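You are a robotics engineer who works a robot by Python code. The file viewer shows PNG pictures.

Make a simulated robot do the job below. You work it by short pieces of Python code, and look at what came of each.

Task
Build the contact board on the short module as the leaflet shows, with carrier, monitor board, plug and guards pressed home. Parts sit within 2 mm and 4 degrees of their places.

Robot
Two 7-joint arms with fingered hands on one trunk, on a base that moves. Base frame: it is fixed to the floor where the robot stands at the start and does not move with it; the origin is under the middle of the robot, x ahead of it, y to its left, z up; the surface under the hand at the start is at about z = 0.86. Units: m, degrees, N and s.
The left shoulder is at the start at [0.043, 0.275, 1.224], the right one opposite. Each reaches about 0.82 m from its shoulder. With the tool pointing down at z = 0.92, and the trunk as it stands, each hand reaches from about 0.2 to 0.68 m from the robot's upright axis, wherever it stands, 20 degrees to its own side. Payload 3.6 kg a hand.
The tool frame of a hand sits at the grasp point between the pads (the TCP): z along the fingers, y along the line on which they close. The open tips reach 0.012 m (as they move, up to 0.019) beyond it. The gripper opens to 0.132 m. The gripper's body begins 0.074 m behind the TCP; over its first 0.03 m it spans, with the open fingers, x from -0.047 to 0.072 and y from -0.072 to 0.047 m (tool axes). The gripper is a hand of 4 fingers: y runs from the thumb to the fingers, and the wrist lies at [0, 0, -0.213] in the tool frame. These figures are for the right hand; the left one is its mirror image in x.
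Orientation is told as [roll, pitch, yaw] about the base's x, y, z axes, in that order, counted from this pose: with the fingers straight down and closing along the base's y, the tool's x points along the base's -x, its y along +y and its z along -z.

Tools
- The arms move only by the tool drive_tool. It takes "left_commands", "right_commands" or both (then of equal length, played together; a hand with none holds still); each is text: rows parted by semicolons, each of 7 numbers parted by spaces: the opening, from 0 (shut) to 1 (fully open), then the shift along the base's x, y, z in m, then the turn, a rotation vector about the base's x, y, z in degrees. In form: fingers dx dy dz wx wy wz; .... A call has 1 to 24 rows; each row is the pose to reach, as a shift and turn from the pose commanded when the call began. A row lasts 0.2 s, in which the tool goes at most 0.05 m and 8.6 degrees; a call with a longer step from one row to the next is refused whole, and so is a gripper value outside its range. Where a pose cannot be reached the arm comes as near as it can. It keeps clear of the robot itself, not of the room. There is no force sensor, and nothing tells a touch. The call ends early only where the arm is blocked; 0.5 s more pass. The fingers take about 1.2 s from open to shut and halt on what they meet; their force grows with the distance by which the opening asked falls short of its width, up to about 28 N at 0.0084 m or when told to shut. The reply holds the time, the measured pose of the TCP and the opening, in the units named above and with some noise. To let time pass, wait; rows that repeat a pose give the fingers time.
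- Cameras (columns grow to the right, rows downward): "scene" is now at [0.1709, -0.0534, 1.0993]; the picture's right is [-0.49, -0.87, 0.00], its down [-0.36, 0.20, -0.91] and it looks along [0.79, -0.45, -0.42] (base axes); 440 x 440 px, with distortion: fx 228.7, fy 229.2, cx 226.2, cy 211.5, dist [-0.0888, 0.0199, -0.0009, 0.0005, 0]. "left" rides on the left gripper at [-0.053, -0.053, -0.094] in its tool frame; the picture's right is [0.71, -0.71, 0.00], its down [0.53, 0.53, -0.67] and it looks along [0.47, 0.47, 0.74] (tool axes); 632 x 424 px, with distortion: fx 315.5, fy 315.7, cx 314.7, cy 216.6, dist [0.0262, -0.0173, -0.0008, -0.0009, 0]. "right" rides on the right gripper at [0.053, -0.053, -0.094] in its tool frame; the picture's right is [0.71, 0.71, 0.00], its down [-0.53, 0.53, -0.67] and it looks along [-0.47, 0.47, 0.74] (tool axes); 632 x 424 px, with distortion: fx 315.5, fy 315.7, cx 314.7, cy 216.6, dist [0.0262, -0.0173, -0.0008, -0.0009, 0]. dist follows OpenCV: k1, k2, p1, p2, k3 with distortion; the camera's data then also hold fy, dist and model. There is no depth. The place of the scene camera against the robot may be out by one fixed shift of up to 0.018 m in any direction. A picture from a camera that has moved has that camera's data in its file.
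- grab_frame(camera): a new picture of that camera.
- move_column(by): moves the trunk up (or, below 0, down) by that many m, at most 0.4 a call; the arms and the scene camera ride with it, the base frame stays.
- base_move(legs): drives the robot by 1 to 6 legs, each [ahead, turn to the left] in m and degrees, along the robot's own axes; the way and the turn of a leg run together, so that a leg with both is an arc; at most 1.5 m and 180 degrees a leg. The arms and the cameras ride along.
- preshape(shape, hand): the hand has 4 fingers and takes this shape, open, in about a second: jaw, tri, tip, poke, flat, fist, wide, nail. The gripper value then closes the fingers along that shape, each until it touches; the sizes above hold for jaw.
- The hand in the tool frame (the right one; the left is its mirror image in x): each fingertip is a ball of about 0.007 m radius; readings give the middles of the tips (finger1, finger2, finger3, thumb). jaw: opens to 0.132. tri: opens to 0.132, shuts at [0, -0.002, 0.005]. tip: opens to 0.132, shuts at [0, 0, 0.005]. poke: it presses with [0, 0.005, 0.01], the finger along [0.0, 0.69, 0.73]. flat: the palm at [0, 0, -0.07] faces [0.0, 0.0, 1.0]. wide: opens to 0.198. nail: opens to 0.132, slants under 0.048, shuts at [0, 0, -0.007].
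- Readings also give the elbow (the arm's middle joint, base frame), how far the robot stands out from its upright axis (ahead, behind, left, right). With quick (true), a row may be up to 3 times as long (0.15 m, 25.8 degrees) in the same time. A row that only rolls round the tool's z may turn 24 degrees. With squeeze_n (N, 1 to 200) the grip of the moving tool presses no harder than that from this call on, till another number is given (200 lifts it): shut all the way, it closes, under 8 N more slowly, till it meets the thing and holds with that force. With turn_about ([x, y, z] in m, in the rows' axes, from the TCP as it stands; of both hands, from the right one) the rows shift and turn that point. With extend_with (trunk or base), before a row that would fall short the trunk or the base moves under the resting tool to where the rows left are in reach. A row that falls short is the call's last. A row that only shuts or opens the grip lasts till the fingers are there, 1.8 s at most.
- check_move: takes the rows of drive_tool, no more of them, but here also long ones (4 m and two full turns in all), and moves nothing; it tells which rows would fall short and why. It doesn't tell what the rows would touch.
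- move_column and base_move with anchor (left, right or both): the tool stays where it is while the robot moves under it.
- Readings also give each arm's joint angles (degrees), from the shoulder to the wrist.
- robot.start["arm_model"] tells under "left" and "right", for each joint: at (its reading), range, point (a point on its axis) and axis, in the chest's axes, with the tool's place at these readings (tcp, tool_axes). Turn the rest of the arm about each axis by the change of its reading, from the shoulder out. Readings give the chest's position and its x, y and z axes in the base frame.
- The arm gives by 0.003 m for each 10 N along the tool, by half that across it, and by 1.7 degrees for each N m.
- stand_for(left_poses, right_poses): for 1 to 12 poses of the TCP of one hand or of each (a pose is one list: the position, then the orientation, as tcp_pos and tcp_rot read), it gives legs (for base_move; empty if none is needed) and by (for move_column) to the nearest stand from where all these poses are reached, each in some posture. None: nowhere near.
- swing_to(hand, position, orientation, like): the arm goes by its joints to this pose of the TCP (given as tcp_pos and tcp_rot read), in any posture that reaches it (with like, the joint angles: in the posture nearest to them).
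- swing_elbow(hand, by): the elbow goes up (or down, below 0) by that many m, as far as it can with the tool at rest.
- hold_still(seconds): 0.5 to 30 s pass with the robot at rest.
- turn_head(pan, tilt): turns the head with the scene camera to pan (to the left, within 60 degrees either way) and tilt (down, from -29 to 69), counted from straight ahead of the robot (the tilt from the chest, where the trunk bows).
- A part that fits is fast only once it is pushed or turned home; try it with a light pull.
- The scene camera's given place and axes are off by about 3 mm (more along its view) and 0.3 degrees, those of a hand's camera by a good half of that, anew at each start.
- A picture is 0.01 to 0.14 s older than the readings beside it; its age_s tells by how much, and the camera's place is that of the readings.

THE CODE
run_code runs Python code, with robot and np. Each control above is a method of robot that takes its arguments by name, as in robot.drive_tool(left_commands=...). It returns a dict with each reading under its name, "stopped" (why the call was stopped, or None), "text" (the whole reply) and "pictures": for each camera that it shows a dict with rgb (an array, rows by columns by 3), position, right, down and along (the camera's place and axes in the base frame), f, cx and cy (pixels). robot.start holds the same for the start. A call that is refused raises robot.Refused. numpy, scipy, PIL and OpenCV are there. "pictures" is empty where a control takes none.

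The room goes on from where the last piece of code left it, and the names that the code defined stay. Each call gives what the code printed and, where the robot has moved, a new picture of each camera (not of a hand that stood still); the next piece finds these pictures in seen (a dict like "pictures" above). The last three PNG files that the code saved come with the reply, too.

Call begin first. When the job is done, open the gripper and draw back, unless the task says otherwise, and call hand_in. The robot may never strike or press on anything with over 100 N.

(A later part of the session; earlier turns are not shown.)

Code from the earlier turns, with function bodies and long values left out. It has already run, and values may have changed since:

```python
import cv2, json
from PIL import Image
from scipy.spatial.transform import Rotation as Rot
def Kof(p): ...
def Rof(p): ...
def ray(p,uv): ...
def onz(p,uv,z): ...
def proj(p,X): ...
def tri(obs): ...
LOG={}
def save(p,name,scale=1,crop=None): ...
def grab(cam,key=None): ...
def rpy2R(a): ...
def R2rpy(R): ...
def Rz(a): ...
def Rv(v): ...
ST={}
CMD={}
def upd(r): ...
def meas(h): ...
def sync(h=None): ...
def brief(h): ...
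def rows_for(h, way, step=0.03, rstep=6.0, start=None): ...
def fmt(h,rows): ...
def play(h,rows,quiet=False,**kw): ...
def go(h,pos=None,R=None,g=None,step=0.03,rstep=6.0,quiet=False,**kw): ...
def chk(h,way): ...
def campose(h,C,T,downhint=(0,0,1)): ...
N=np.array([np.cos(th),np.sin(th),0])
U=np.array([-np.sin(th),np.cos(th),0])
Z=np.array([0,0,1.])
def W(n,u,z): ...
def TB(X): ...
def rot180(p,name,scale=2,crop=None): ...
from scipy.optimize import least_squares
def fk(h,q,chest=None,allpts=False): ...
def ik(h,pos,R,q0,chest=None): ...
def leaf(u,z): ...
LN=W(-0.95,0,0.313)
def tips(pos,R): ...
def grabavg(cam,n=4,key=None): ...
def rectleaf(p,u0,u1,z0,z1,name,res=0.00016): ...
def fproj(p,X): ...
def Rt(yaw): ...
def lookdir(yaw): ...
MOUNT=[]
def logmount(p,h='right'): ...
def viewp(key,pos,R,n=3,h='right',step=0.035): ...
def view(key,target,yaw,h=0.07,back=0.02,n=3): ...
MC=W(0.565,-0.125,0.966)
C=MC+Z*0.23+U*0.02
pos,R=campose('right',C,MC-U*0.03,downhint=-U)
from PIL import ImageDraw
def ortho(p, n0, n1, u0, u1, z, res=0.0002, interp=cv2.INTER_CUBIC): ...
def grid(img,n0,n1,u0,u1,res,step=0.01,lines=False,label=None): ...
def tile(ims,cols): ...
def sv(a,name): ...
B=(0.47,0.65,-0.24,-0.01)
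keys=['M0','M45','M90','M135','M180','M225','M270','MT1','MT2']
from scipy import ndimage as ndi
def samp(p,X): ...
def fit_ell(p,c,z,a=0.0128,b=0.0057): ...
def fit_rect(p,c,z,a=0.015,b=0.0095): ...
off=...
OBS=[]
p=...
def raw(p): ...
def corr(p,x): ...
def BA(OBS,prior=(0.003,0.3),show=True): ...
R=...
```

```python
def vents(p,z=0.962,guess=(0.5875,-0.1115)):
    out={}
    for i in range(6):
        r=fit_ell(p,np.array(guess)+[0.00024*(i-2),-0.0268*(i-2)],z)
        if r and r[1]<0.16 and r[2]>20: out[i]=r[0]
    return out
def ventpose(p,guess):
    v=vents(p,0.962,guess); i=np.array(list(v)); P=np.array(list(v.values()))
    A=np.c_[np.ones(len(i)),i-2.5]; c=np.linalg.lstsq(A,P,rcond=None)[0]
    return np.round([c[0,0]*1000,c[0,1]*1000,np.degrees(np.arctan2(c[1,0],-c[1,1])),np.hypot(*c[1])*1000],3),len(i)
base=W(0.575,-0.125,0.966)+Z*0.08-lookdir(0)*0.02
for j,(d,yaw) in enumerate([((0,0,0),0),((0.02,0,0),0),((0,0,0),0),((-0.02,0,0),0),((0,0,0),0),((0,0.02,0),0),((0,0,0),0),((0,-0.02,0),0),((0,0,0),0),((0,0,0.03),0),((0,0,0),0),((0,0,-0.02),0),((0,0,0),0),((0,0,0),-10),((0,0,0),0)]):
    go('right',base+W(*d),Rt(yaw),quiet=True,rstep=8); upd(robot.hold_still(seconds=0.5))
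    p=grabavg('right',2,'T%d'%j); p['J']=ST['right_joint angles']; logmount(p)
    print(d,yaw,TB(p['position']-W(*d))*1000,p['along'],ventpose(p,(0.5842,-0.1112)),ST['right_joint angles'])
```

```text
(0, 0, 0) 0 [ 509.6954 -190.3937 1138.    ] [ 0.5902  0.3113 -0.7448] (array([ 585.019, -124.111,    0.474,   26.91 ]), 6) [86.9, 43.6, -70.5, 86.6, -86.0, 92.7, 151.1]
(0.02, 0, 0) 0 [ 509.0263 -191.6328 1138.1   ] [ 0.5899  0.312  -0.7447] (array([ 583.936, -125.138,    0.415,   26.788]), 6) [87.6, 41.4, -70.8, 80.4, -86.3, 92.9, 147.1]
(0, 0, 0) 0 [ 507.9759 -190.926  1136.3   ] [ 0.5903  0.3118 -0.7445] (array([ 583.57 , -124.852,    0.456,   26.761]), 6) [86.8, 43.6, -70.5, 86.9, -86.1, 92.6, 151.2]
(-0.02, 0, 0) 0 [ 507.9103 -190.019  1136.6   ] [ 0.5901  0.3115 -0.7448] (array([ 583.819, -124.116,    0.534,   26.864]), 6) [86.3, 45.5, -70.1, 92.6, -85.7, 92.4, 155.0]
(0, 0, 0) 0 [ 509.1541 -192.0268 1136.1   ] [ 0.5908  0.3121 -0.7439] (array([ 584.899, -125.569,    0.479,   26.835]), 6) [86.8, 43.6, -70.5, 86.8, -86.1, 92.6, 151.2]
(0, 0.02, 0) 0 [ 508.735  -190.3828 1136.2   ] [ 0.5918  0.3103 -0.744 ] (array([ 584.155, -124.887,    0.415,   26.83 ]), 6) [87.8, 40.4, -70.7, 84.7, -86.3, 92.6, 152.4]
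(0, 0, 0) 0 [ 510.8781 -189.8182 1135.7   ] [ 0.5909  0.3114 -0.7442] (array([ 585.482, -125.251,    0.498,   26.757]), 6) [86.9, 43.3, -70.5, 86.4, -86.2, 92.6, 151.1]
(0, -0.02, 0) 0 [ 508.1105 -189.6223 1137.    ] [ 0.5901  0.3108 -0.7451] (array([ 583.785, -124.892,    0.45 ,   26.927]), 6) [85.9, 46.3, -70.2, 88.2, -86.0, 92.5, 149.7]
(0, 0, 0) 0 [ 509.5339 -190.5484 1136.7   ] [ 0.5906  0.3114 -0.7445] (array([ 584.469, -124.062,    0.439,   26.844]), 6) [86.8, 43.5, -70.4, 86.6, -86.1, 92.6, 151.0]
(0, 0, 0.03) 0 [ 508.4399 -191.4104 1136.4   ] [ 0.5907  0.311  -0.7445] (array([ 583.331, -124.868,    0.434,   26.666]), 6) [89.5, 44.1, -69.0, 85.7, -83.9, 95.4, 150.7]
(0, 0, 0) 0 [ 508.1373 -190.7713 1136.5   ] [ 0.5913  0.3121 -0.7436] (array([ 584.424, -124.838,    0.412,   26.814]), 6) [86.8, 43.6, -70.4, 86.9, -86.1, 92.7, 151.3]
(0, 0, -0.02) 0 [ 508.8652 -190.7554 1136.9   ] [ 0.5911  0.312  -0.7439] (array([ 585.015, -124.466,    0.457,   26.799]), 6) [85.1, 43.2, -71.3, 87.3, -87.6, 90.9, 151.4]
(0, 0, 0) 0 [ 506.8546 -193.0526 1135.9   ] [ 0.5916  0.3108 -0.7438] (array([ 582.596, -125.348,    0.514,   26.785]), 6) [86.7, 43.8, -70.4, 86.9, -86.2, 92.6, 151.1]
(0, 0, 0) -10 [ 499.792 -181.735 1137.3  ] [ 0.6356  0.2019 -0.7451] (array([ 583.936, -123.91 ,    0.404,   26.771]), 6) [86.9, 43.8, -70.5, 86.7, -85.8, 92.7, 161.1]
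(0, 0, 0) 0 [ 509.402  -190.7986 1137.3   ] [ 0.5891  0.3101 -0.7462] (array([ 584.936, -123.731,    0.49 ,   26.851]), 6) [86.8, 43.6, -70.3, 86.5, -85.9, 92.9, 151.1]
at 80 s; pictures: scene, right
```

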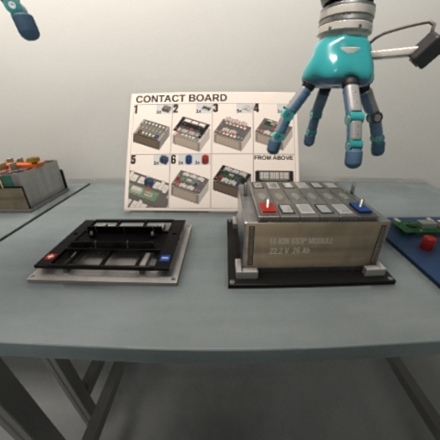

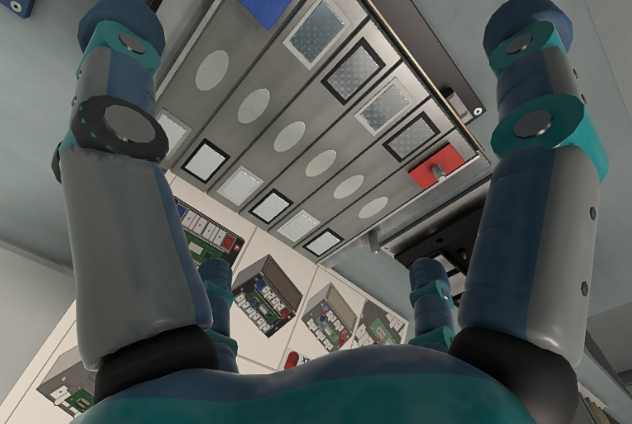

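```python
for j in range(15):
    k='T%d'%j;p=LOG[k]
    for i,c in vents(p,0.962,(0.5842,-0.1112)).items(): OBS.append((k,'e%d'%i,fproj(p,W(*c,0.962))[0]))
from scipy.sparse import lil_matrix
def corr2(p,x,d):
    C,Rc=raw(p); q=dict(p); R2=Rot.from_rotvec(d[3:6]).as_matrix()@Rc@Rot.from_rotvec(x[3:6]).as_matrix()
    q['position']=C+Rc@x[:3]+d[:3]; q['right'],q['down'],q['along']=R2.T
    return q
def BA2(OBS,spx=0.15,sp=0.0007,sr=0.06,mp=(0.002,0.2),x0=None,fixmount=False,show=True,fixed={}):
    names=sorted(set(o[1] for o in OBS)); names=[n for n in names if sum(o[1]==n for o in OBS)>=2 and n not in fixed]
    obs=[o for o in OBS if o[1] in names or o[1] in fixed]
    xm=np.zeros(6) if x0 is None else x0
    X0=np.array([tri([(corr(LOG[o[0]],xm),o[2]) for o in obs if o[1]==nm])[0] for nm in names]).reshape(-1,3)
    ks=sorted(set(o[0] for o in obs)); nk=len(ks)
    byk={k:[o for o in obs if o[0]==k] for k in ks}
    allnames=names+list(fixed); FX=np.array([fixed[n] for n in fixed]).reshape(-1,3)
    idx={k:[allnames.index(o[1]) for o in byk[k]] for k in ks}; uvs={k:np.array([o[2] for o in byk[k]]) for k in ks}
    sg={k:np.array([o[3] if len(o)>3 else spx for o in byk[k]])[:,None] for k in ks}
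    msig=np.r_[[mp[0]]*3,[np.radians(mp[1])]*3]*(1e-3 if fixmount else 1); mc=xm if fixmount else np.zeros(6)
    def f(x):
        x=x*1e-3
        D=x[6:6+6*nk].reshape(-1,6); X=np.r_[x[6+6*nk:].reshape(-1,3)+X0,FX]
        r=[((fproj(corr2(LOG[k],x[:6],D[i]),X[idx[k]])-uvs[k])/sg[k]).ravel() for i,k in enumerate(ks)]
        return np.r_[np.concatenate(r),(x[:6]-mc)/msig,(D/np.r_[[sp]*3,[np.radians(sr)]*3]).ravel()]
    s=least_squares(f,np.r_[xm*1e3,np.zeros(6*nk),0*X0.ravel()],loss='soft_l1',f_scale=2.5,diff_step=None,x_scale=1.0)
    x=s.x*1e-3; D=x[6:6+6*nk].reshape(-1,6); X=x[6+6*nk:].reshape(-1,3)+X0
    no=2*len(obs); sd=np.sqrt(np.diag(np.linalg.inv(s.jac.T@s.jac)))
    if show:
        print('mount mm',x[:3]*1000,'deg',np.degrees(x[3:6]),'rms(sig)',np.sqrt(np.mean(s.fun[:no]**2)))
        print('sd',sd[:3],np.degrees(sd[3:6]*1e-3),'view rms',D[:,:3].std(0)*1000,np.degrees(D[:,3:].std(0)))
        for i,(n,Xi) in enumerate(zip(names,X)): print(n,(TB(Xi)*1000).round(2),sd[6+6*nk+3*i:6+6*nk+3*i+3].round(2),sum(o[1]==n for o in obs))
        oo=[o for k in ks for o in byk[k]]; rr=s.fun[:no].reshape(-1,2)
        for o,r in zip(oo,rr):
            if np.linalg.norm(r)>4: print('bad',o[0],o[1],r)
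    return x[:6],dict(zip(names,X)),{k:corr2(LOG[k],x[:6],D[i]) for i,k in enumerate(ks)}
XM,FE,CV=BA2(OBS)
TC=W(0.53,-0.44,0.87)
go('right',W(0.53,-0.25,1.08),Rt(45),rstep=8,quiet=True)
C=TC+Z*0.30+N*0.03
pos,R=campose('right',C,TC-N*0.05,downhint=-N); print(ik('right',pos,R,ST['right_joint angles']))
go('right',W(0.53,-0.44,1.08),Rt(135),rstep=8,quiet=True)
p=viewp('TT1',pos,R); save(p,'a.png',2)
```

```text
mount mm [-2.3067  1.413   1.955 ] deg [ 0.0714 -0.0656  0.1096] rms(sig) 0.2604956795354789
sd [0.4312 0.7343 1.4392] [0.0787 0.1298 0.1575] view rms [0.5765 0.3963 0.4456] [0.0125 0.0119 0.0232]
e0 [586.96 -58.08 961.63] [0.39 0.52 1.26] 20
e1 [587.17 -84.82 961.53] [0.31 0.33 1.27] 22
e2 [ 587.36 -111.59  961.48] [0.26 0.2  1.27] 23
e3 [ 587.49 -138.38  961.49] [0.23 0.25 1.27] 23
e4 [ 587.66 -165.15  961.51] [0.26 0.43 1.28] 24
e5 [ 587.82 -191.91  961.56] [0.31 0.64 1.28] 23
(array([ 68.4,  98.1, -69.9, 113.4, -95.2,  58.1,  -8.1]), 0.01)
right t 86.5 pos [0.3837, -0.5778, 1.0469] rot [-19.3, 18.4, 114.9] w 0.132 J [59.4, 96.5, -58.3, 113.0, -96.0, 61.7, -8.3] stop None
at 86 s; pictures: scene, right, a.png
```

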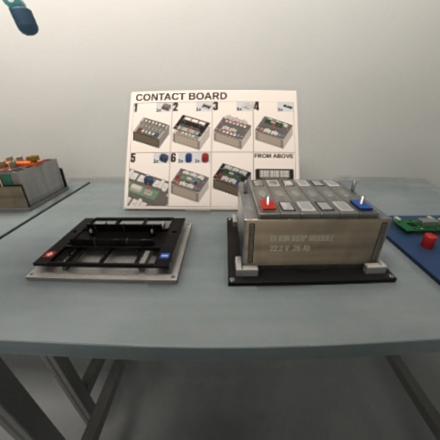

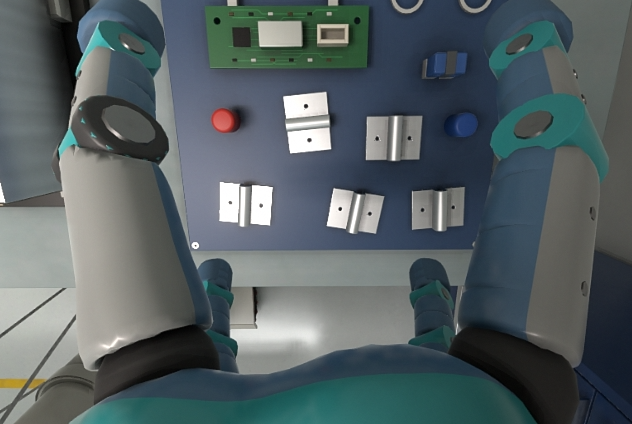

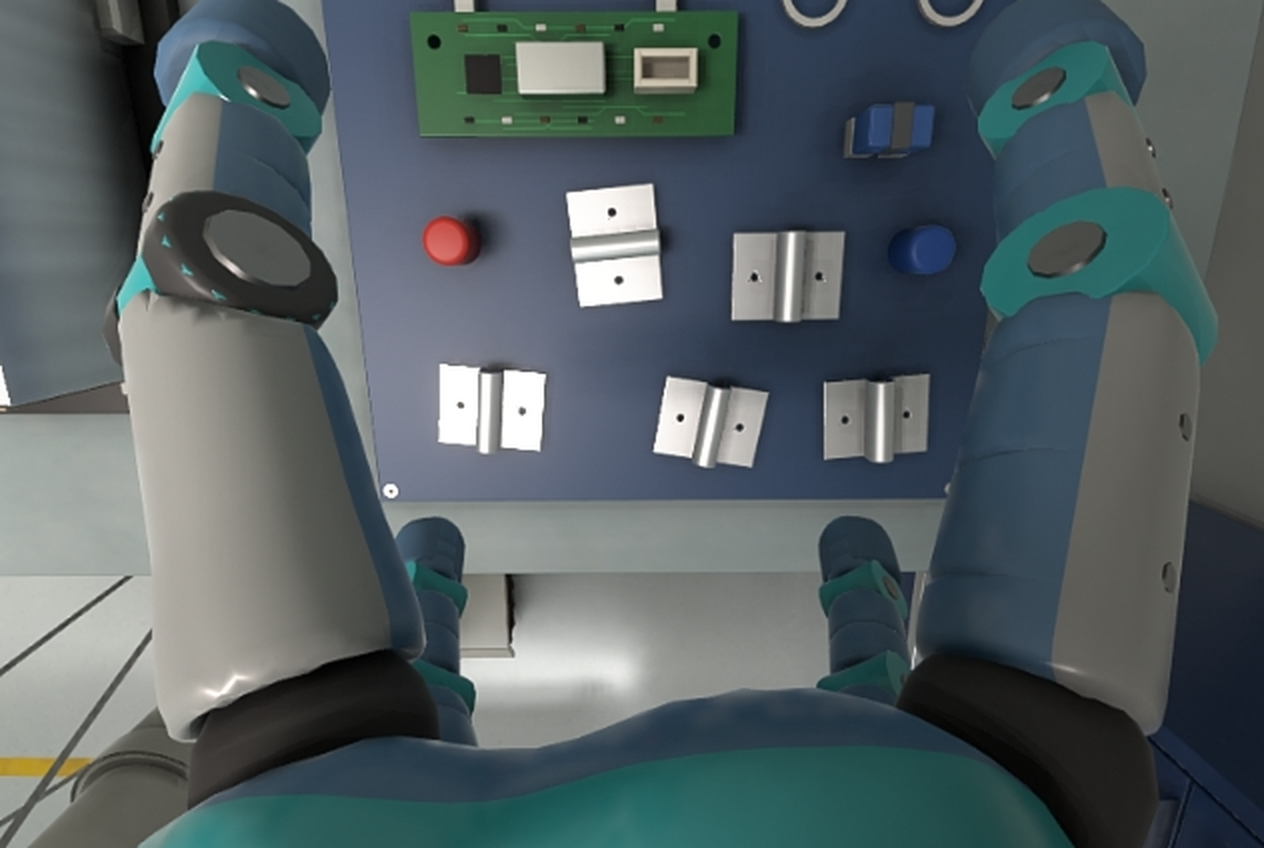

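```python
go('right',W(0.56,-0.44,1.04),Rt(135),rstep=8,quiet=True)
TC=W(0.58,-0.44,0.87)
p=view('TA135',TC,135,0.11,0.07); save(p,'a.png',2); print(ST['right_elbow'])
p=view('TA45',TC,45,0.11,0.07); save(p,'b.png',2)
p=view('TA0',W(0.60,-0.45,0.87),-20,0.10,0.06); save(p,'c.png',2)
```

```text
right t 89.4 pos [0.4909, -0.6125, 0.9813] rot [-0.1, 0.0, 117.9] w 0.132 J [74.9, 55.9, -68.0, 48.3, -90.0, 88.1, -37.5] stop None
[0.2109, -0.533, 1.2007]
right t 92.7 pos [0.4055, -0.6586, 0.9774] rot [-0.1, 0.1, 27.4] w 0.132 J [66.9, 72.4, -66.1, 65.6, -86.8, 85.8, 52.8] stop None
right t 95.3 pos [0.3814, -0.616, 0.9677] rot [0.0, 0.0, -37.3] w 0.132 J [63.5, 78.3, -65.8, 82.5, -86.4, 82.6, 128.3] stop None
at 95 s; pictures: scene, right, a.png, b.png, c.png
```

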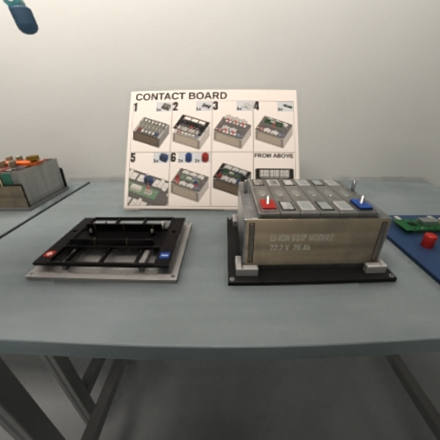

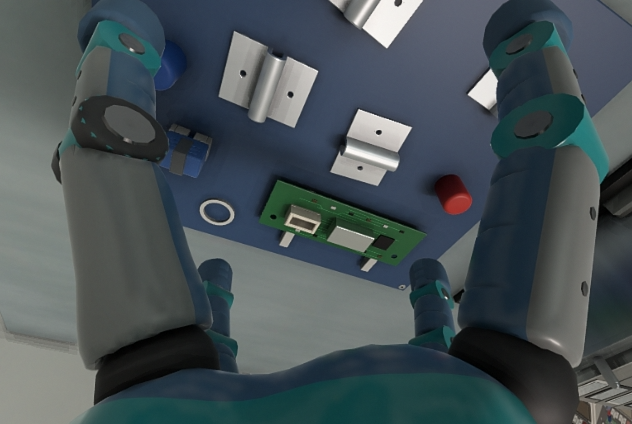

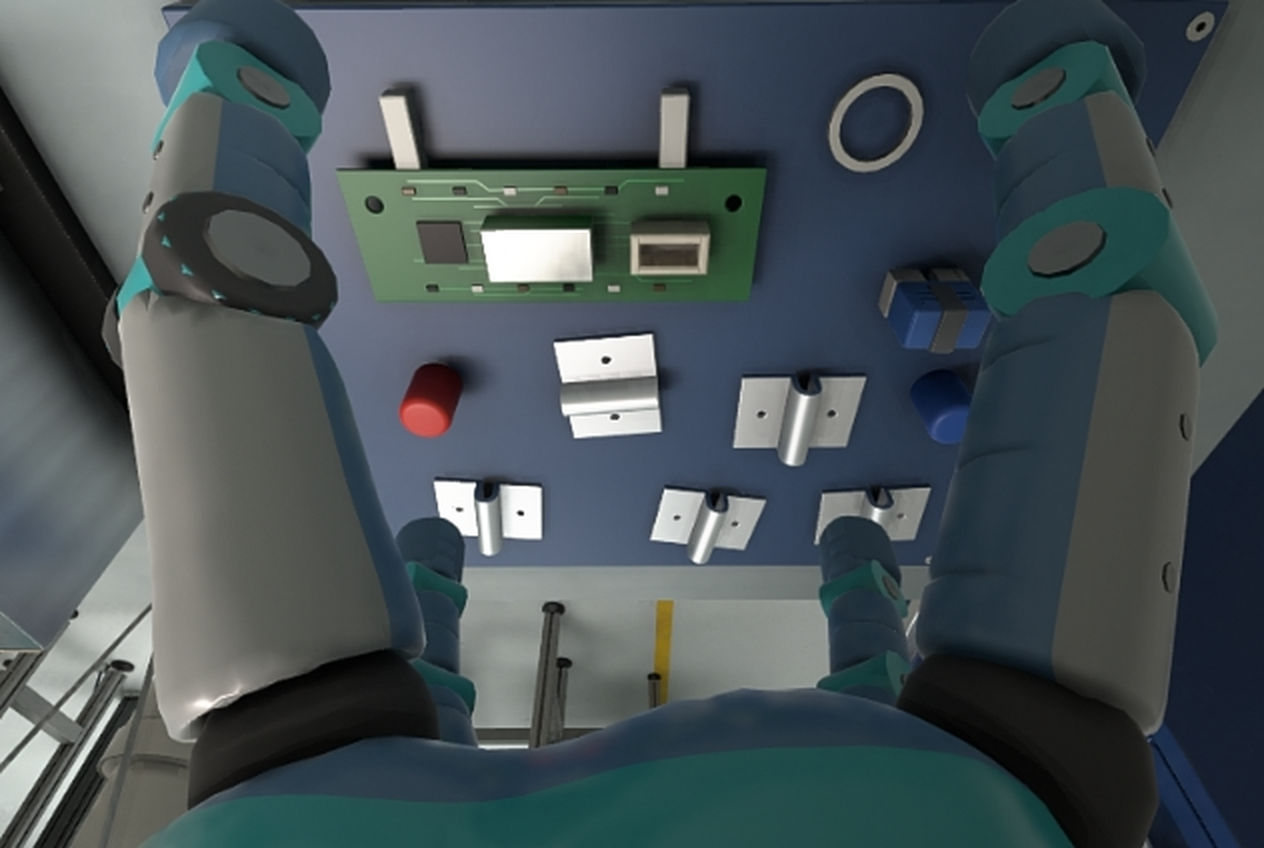

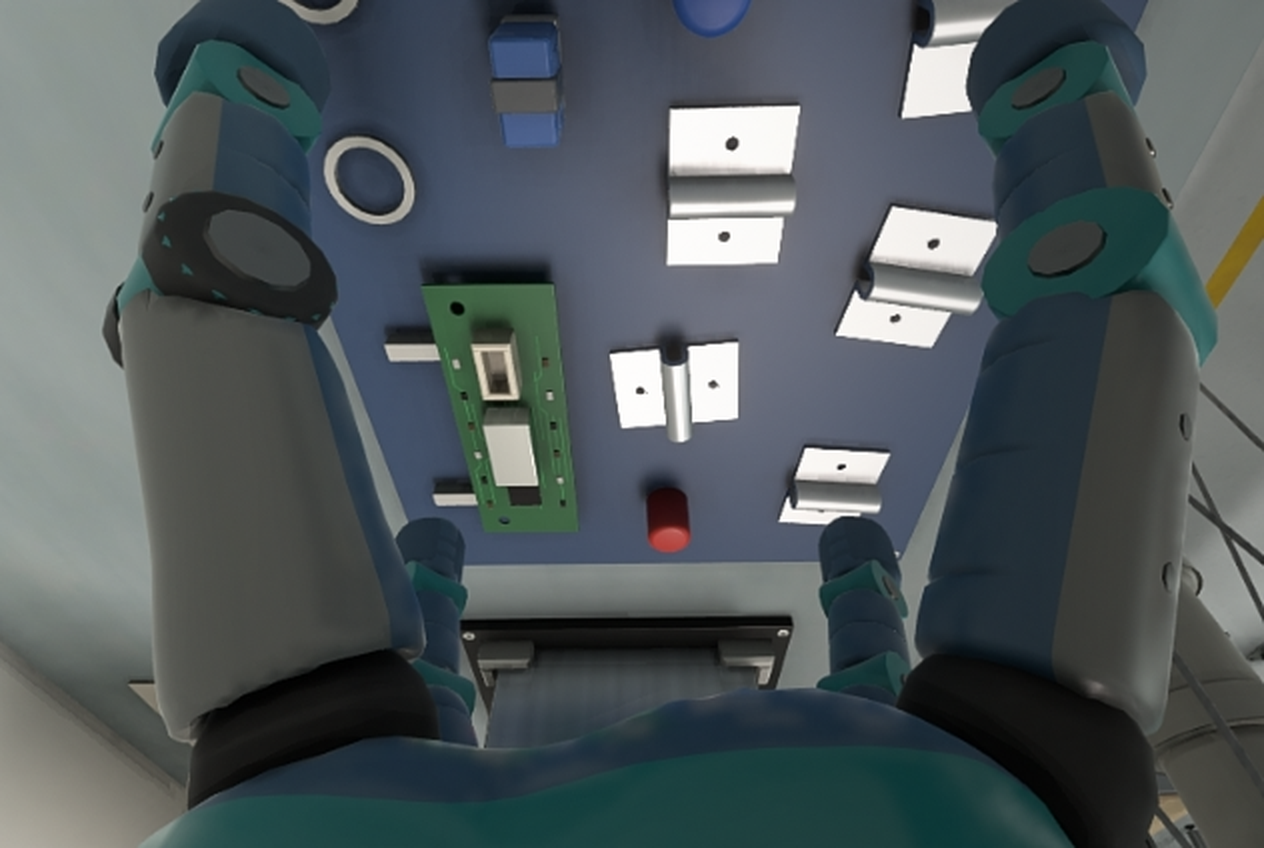

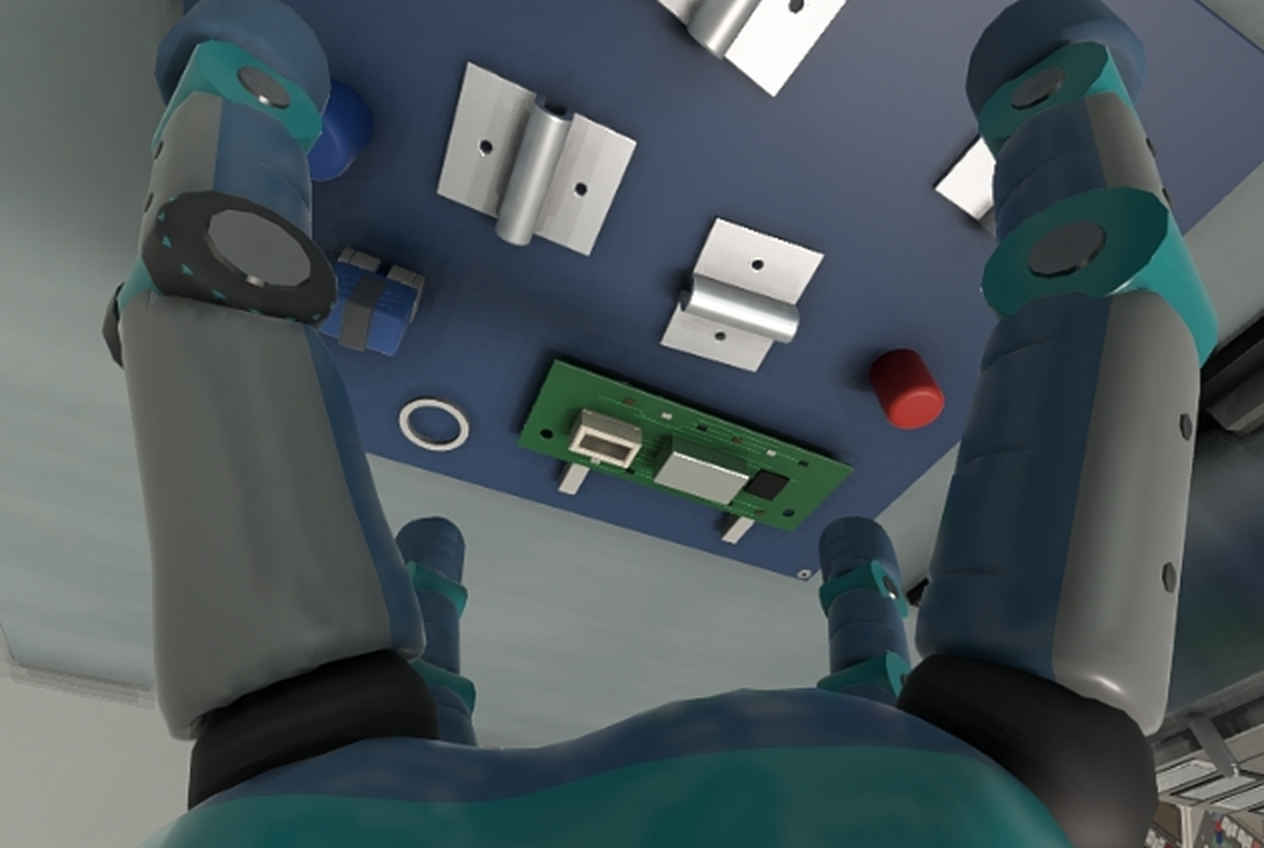

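```python
go('right',W(0.52,-0.46,1.13),Rt(45),rstep=8,quiet=True)
go('right',W(0.45,-0.33,1.15),Rt(60),rstep=8,quiet=True)
r=upd(robot.base_move(legs=[[0,30]])); print(r['text']); sync()
upd(robot.turn_head(pan=-30,tilt=25))
print(TB(meas('right')[0]),TB(meas('left')[0]))
```

```text
time: 101.5
left_tcp_pos: [0.4165, 0.3063, 1.172]
left_tcp_rot: [0.0, -0.3, 33.4]
left_grip_width: 0.1321
left_shape: jaw
left_fingertips: [[-0.0729, -0.0001, 0.005], [0.0009, 0.0725, 0.0049], [0.0727, -0.0001, 0.0051], [-0.0001, -0.0726, 0.0055]]
left_joint angles: [96.1, 67.7, -64.3, 104.8, -69.2, 102.7, -8.3]
left_elbow: [0.2101, 0.4946, 1.309]
right_tcp_pos: [0.5184, -0.275, 1.1487]
right_tcp_rot: [0.1, 0.0, 72.3]
right_grip_width: 0.132
right_shape: jaw
right_fingertips: [[0.072, -0.0002, 0.005], [-0.0001, 0.0716, 0.005], [-0.0716, -0.0001, 0.0052], [0.0001, -0.0727, 0.0051]]
right_joint angles: [82.8, 83.0, -55.2, 112.0, -70.4, 103.5, 82.1]
right_elbow: [0.3721, -0.5152, 1.2871]
trunk travel left (down, up): [-0.47, 0.206]
robot x, y, heading: [0.0619, -0.0297, 13.0]
stands out: [0.516, 0.26, 0.544, 0.608]
chest position: [0.0658, -0.0299, 1.1935]
chest axes: [[0.9746, 0.2236, -0.0163], [-0.2236, 0.9747, 0.0], [0.0159, 0.0037, 0.9999]]
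head pan, tilt: [-0.1, 25.0]
[ 0.5775 -0.1097  1.1489] [0.3086 0.4147 1.1712]
at 103 s; pictures: scene, right, left
```

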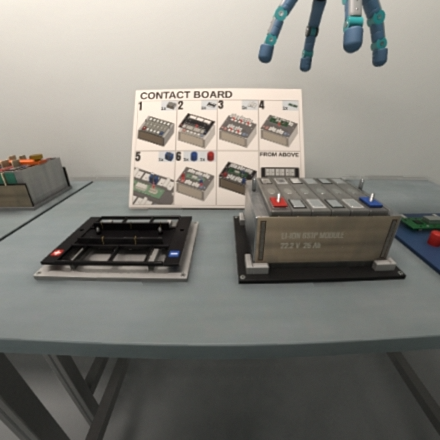

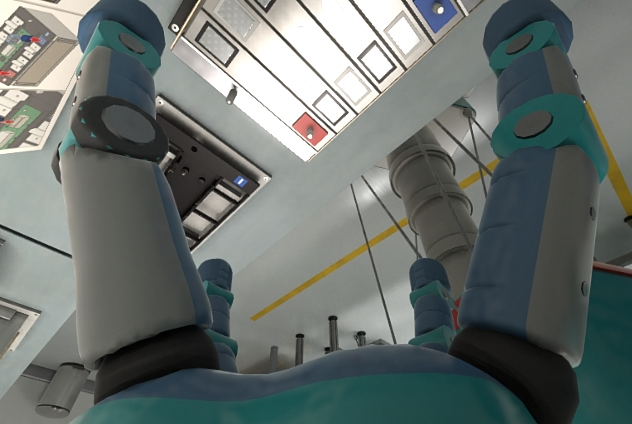

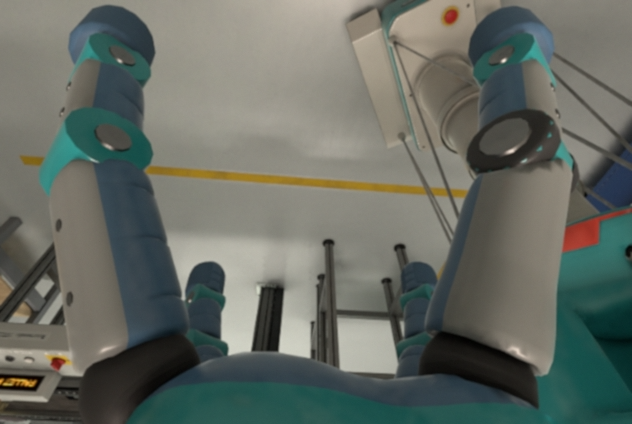

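```python
MC=W(0.587,-0.125,0.9615)
p=view('N45',MC,45,0.10,0.04); print(ventpose(corr(p,XM),(0.5874,-0.1116)))
p=view('N135',MC,135,0.10,0.04); print(ventpose(corr(p,XM),(0.5874,-0.1116)))
CC=TB(onz(seen['scene'],[(125,240)],0.885)[0]);print(CC)
CC=W(CC[0],CC[1],0.885)
C=CC+Z*0.25+N*0.02
pos,R=campose('right',C,CC-N*0.03,downhint=-N); print(TB(pos),ik('right',pos,R,ST['right_joint angles']))
for yaw in (0,45,90,135,180,225,270): print(yaw,ik('right',CC+Z*0.09-lookdir(yaw)*0.04,Rt(yaw),np.r_[ST['right_joint angles'][:6],150-yaw]))
```

```text
right t 104.9 pos [0.5134, -0.332, 1.0627] rot [-0.1, 0.1, 27.8] w 0.132 J [70.3, 93.8, -60.3, 119.1, -76.7, 89.2, 117.9] stop None
(array([ 586.298, -126.117,    0.325,   26.842]), 5)
right t 108.3 pos [0.5626, -0.3058, 1.0613] rot [-0.2, -0.2, 117.6] w 0.132 J [70.6, 82.7, -58.0, 107.9, -80.8, 93.7, 27.4] stop None
(array([ 587.899, -125.228,    0.272,   26.718]), 6)
[0.573 0.202 0.885]
[0.5766 0.2028 1.0155] (array([  89.2,   24.8,  -76. ,   83.8, -118.3,   95.3,   60.6]), 0.0)
0 (array([ 114.6,   25.8, -122.4,   78. ,  -48. ,   55.6,  172. ]), 0.02)
45 (array([ 82. ,  31.5, -69.9,  75.3, -94.3,  90.1, 134.2]), 0.0)
90 (array([ 83.4,  28.3, -70.3,  64.7, -94. ,  89.6,  82.2]), 0.0)
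135 (array([ 86.1,  21.2, -70.9,  50.8, -93.7,  89. ,  30.9]), 0.01)
180 (array([ 88.3,  14.6, -71.2,  41.7, -93.4,  88.7, -16.2]), 0.01)
225 (array([ 88.4,  13.9, -71.3,  46.6, -93.6,  88.8, -55.7]), 0.01)
270 (array([ 86.6,  18.3, -71.1,  60.1, -94.1,  89.4, -91.9]), 0.0)
at 108 s; pictures: scene, right
```

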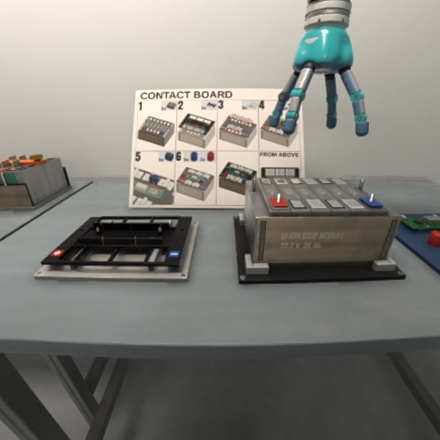

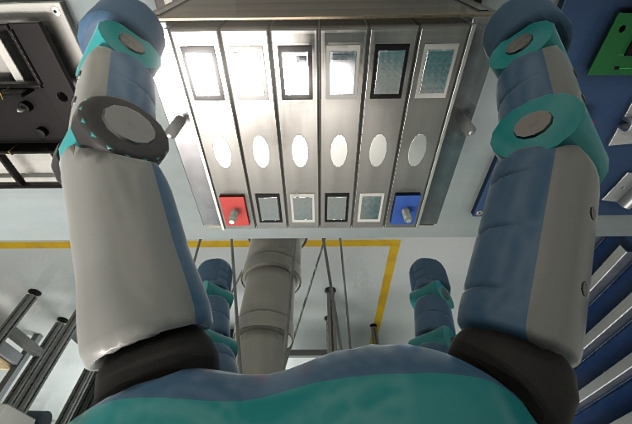

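```python
go('right',CC+Z*0.17,Rt(135),rstep=8,step=0.04,quiet=True)
p=viewp('CT1',pos,R); save(p,'a.png',2)
go('right',CC+Z*0.13,Rt(135),rstep=8,step=0.04,quiet=True)
p=view('C135',CC,135,0.08,0.04); save(p,'b.png',2)
p=view('C180',CC,180,0.09,0.04)
p=view('C90',CC,90,0.08,0.04)
p=view('C45',CC,45,0.08,0.05); save(p,'c.png',2)
```

```text
right t 112.1 pos [0.6122, 0.0225, 1.0142] rot [-22.4, 20.9, 113.6] w 0.132 J [93.8, 25.8, -82.2, 83.9, -112.8, 90.8, 62.8] stop None
right t 114.9 pos [0.6456, 0.0116, 0.9639] rot [0.0, 0.0, 117.8] w 0.132 J [86.1, 21.3, -73.0, 51.2, -92.4, 87.4, 31.2] stop None
right t 117.2 pos [0.6451, 0.0433, 0.9749] rot [0.2, 0.2, 162.5] w 0.132 J [89.3, 15.0, -73.4, 42.0, -91.2, 88.1, -15.7] stop None
right t 120.5 pos [0.6274, -0.0111, 0.966] rot [0.0, 0.0, 73.0] w 0.132 J [83.2, 28.3, -71.2, 64.8, -94.0, 88.7, 82.3] stop None
right t 122.7 pos [0.595, -0.0236, 0.9654] rot [0.0, 0.1, 27.7] w 0.132 J [80.8, 33.3, -70.3, 78.0, -94.7, 89.5, 135.0] stop None
at 123 s; pictures: scene, right, a.png, b.png, c.png
```

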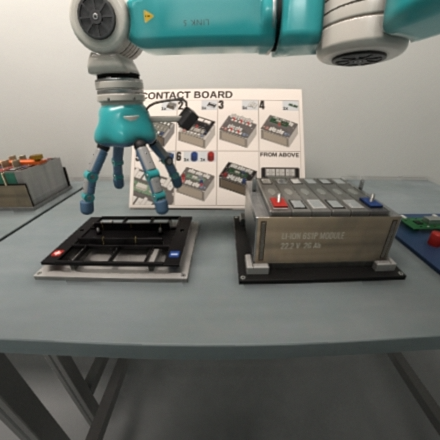

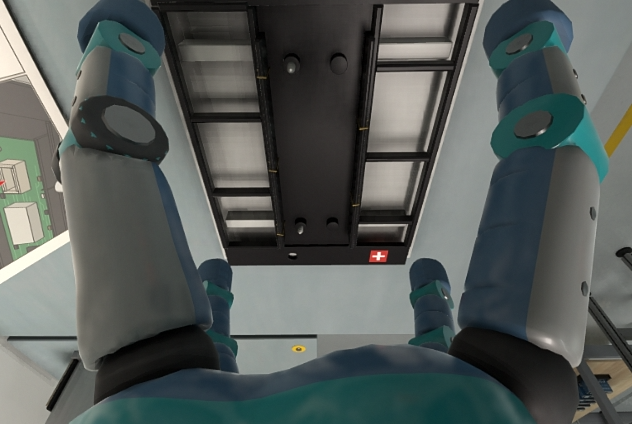

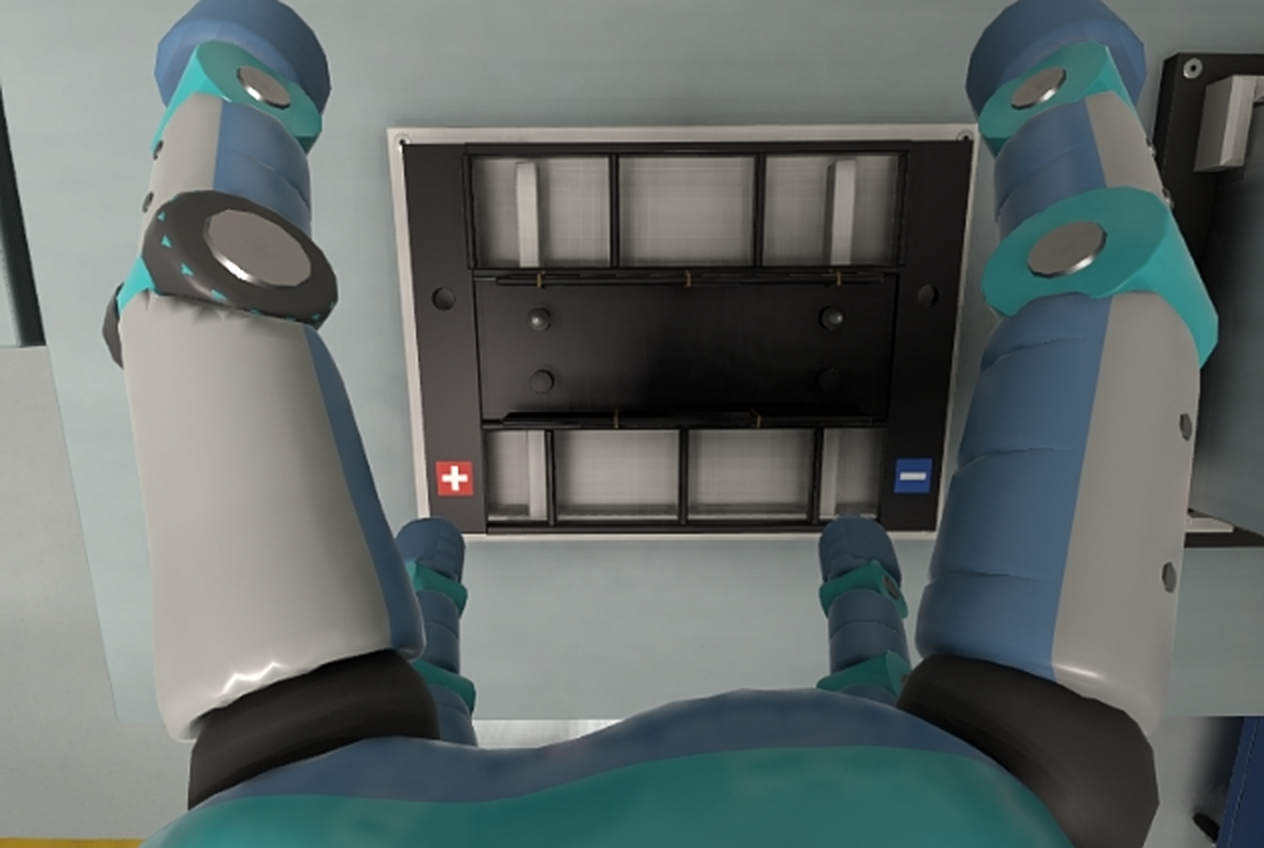

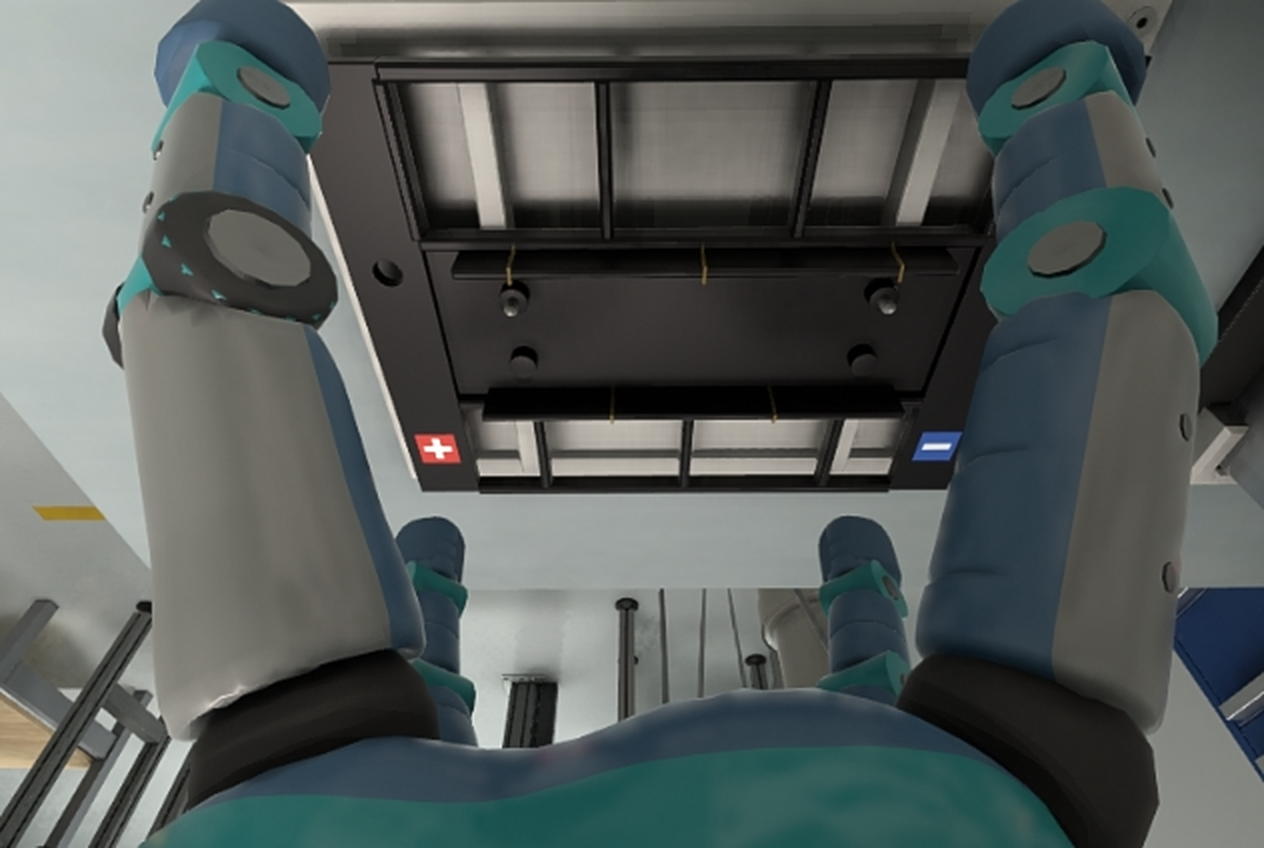

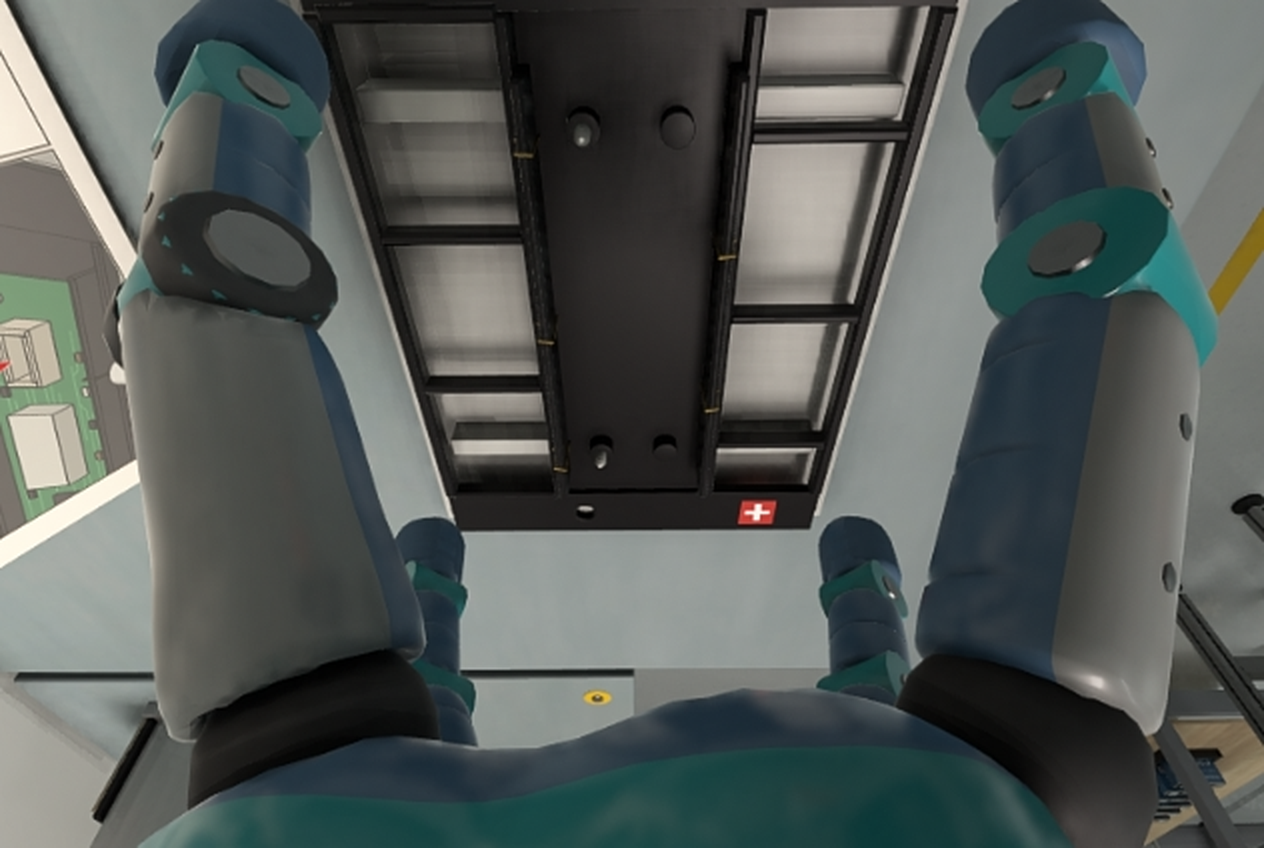

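```python
def leafview(u,z,el,az,d):
    T=leaf(u,z); C=T+d*W(-np.cos(np.radians(el))*np.cos(np.radians(az)),-np.cos(np.radians(el))*np.sin(np.radians(az)),np.sin(np.radians(el)))
    pos,R=campose('right',C,T); return pos,R,((tips(pos,R)-T)@LN).min()
for a in [(0.2,0.94,40,30,0.22),(0.2,0.94,35,35,0.23),(0.16,0.94,40,25,0.22),(0.11,0.94,40,25,0.22),(0.13,1.05,25,25,0.22)]:
    pos,R,c=leafview(*a); print(a,TB(pos),R2rpy(R),round(c,3),tips(pos,R)[:,2].min().round(3),ik('right',pos,R,[85,20,-70,50,-95,90,150]))
```

```text
(0.2, 0.94, 40, 30, 0.22) [0.693  0.1588 0.9984] [  5.7847  -5.9655 -32.368 ] 0.018 0.986 (array([  78.1,   26.7,  -51.1,   53.6, -114.5,   93.4,  172. ]), 0.01)
(0.2, 0.94, 35, 35, 0.23) [0.6862 0.1454 0.9968] [  9.3774  -9.4769 -27.8511] 0.025 0.98 (array([  71.4,   30.9,  -45.9,   68. , -120.2,   94. ,  172. ]), 0.01)
(0.16, 0.94, 40, 25, 0.22) [0.6896 0.125  0.9984] [  5.7847  -5.9655 -37.368 ] 0.023 0.986 (array([  66.6,   22.8,  -27.2,   64.1, -136.3,  107.2,  172. ]), 0.01)
(0.11, 0.94, 40, 25, 0.22) [0.6896 0.075  0.9984] [  5.7847  -5.9655 -37.368 ] 0.023 0.986 (array([  60.2,   28.4,  -23.8,   75.5, -135. ,  111.7,  172. ]), 0.01)
(0.13, 1.05, 25, 25, 0.22) [0.7147 0.0898 1.0854] [ 16.8137 -16.3722 -39.5196] 0.033 1.06 (array([  64.8,   29.9,  -20.6,   81.8, -141.2,  110.3,  172. ]), 0.01)
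at 123 s; pictures: none, as the robot has not moved
```

```python
for a in [(0.2,0.94,40,25,0.23),(0.18,0.94,35,20,0.23),(0.12,0.94,40,15,0.22),(0.13,1.05,25,20,0.22)]:
    pos,R,c=leafview(*a); print(a,TB(pos),R2rpy(R),round(c,3),tips(pos,R)[:,2].min().round(3),ik('right',pos,R,[88,20,-75,50,-90,85,-150]))
```

```text
(0.2, 0.94, 40, 25, 0.23) [0.6827 0.1618 1.0048] [  5.7847  -5.9655 -37.368 ] 0.032 0.992 (array([  90.9,   34.3,  -82.3,   61.7,  -89.9,   78.4, -172. ]), 9.81)
(0.18, 0.94, 35, 20, 0.23) [0.6747 0.1471 0.9968] [  9.3774  -9.4769 -42.8511] 0.041 0.98 (array([  86.8,   37.6,  -77.4,   70.2,  -98. ,   79.6, -164.1]), 0.0)
(0.12, 0.94, 40, 15, 0.22) [0.6847 0.0983 0.9984] [  5.7847  -5.9655 -47.368 ] 0.033 0.986 (array([  84.8,   43.7,  -75.7,   72.4,  -94. ,   83.1, -163.9]), 0.0)
(0.13, 1.05, 25, 20, 0.22) [0.7116 0.0973 1.0854] [ 16.8137 -16.3722 -44.5196] 0.038 1.06 (array([  90.8,   50.8,  -74.4,   81.8, -101.4,   80.9, -163.9]), 0.0)
at 123 s; pictures: none, as the robot has not moved
```

```python
def turn_to(y0,y1,pos=None,h='right'):
    p0=CMD[h][0]; pos=p0 if pos is None else pos
    n=max(1,int(np.ceil(abs(y1-y0)/60)))
    return play(h,rows_for(h,[(p0+(pos-p0)*i/n,Rt(y0+(y1-y0)*i/n),None) for i in range(1,n+1)],0.04,8.4),quiet=True)
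go('right',W(0.57,0.14,1.05),quiet=True)
turn_to(45,315,W(0.58,0.13,1.06))
pos,R,c=leafview(0.185,0.945,35,20,0.222); print(c)
p=viewp('L3',pos,R,4,step=0.02); rectleaf(p,0.28,0.05,0.86,1.0,'a.png')
pos,R,c=leafview(0.14,1.05,25,20,0.22)
p=viewp('L4',pos,R,4,step=0.02); rectleaf(p,0.28,0.03,0.97,1.14,'b.png',0.0002)
go('right',W(0.58,0.13,1.08),Rt(315),quiet=True)
turn_to(315,90,W(0.573,0.2,1.03))
```

```text
0.03372652983436537
right t 133.9 pos [0.6991, -0.0557, 0.9985] rot [9.2, -9.7, -42.7] w 0.132 J [84.3, 34.7, -70.9, 65.7, -102.7, 83.4, -167.3] stop None
right t 136.1 pos [0.7157, -0.107, 1.083] rot [16.6, -16.2, -44.3] w 0.132 J [88.2, 47.6, -68.8, 78.7, -104.7, 84.3, -165.5] stop None
at 144 s; pictures: scene, right, a.png, b.png
```

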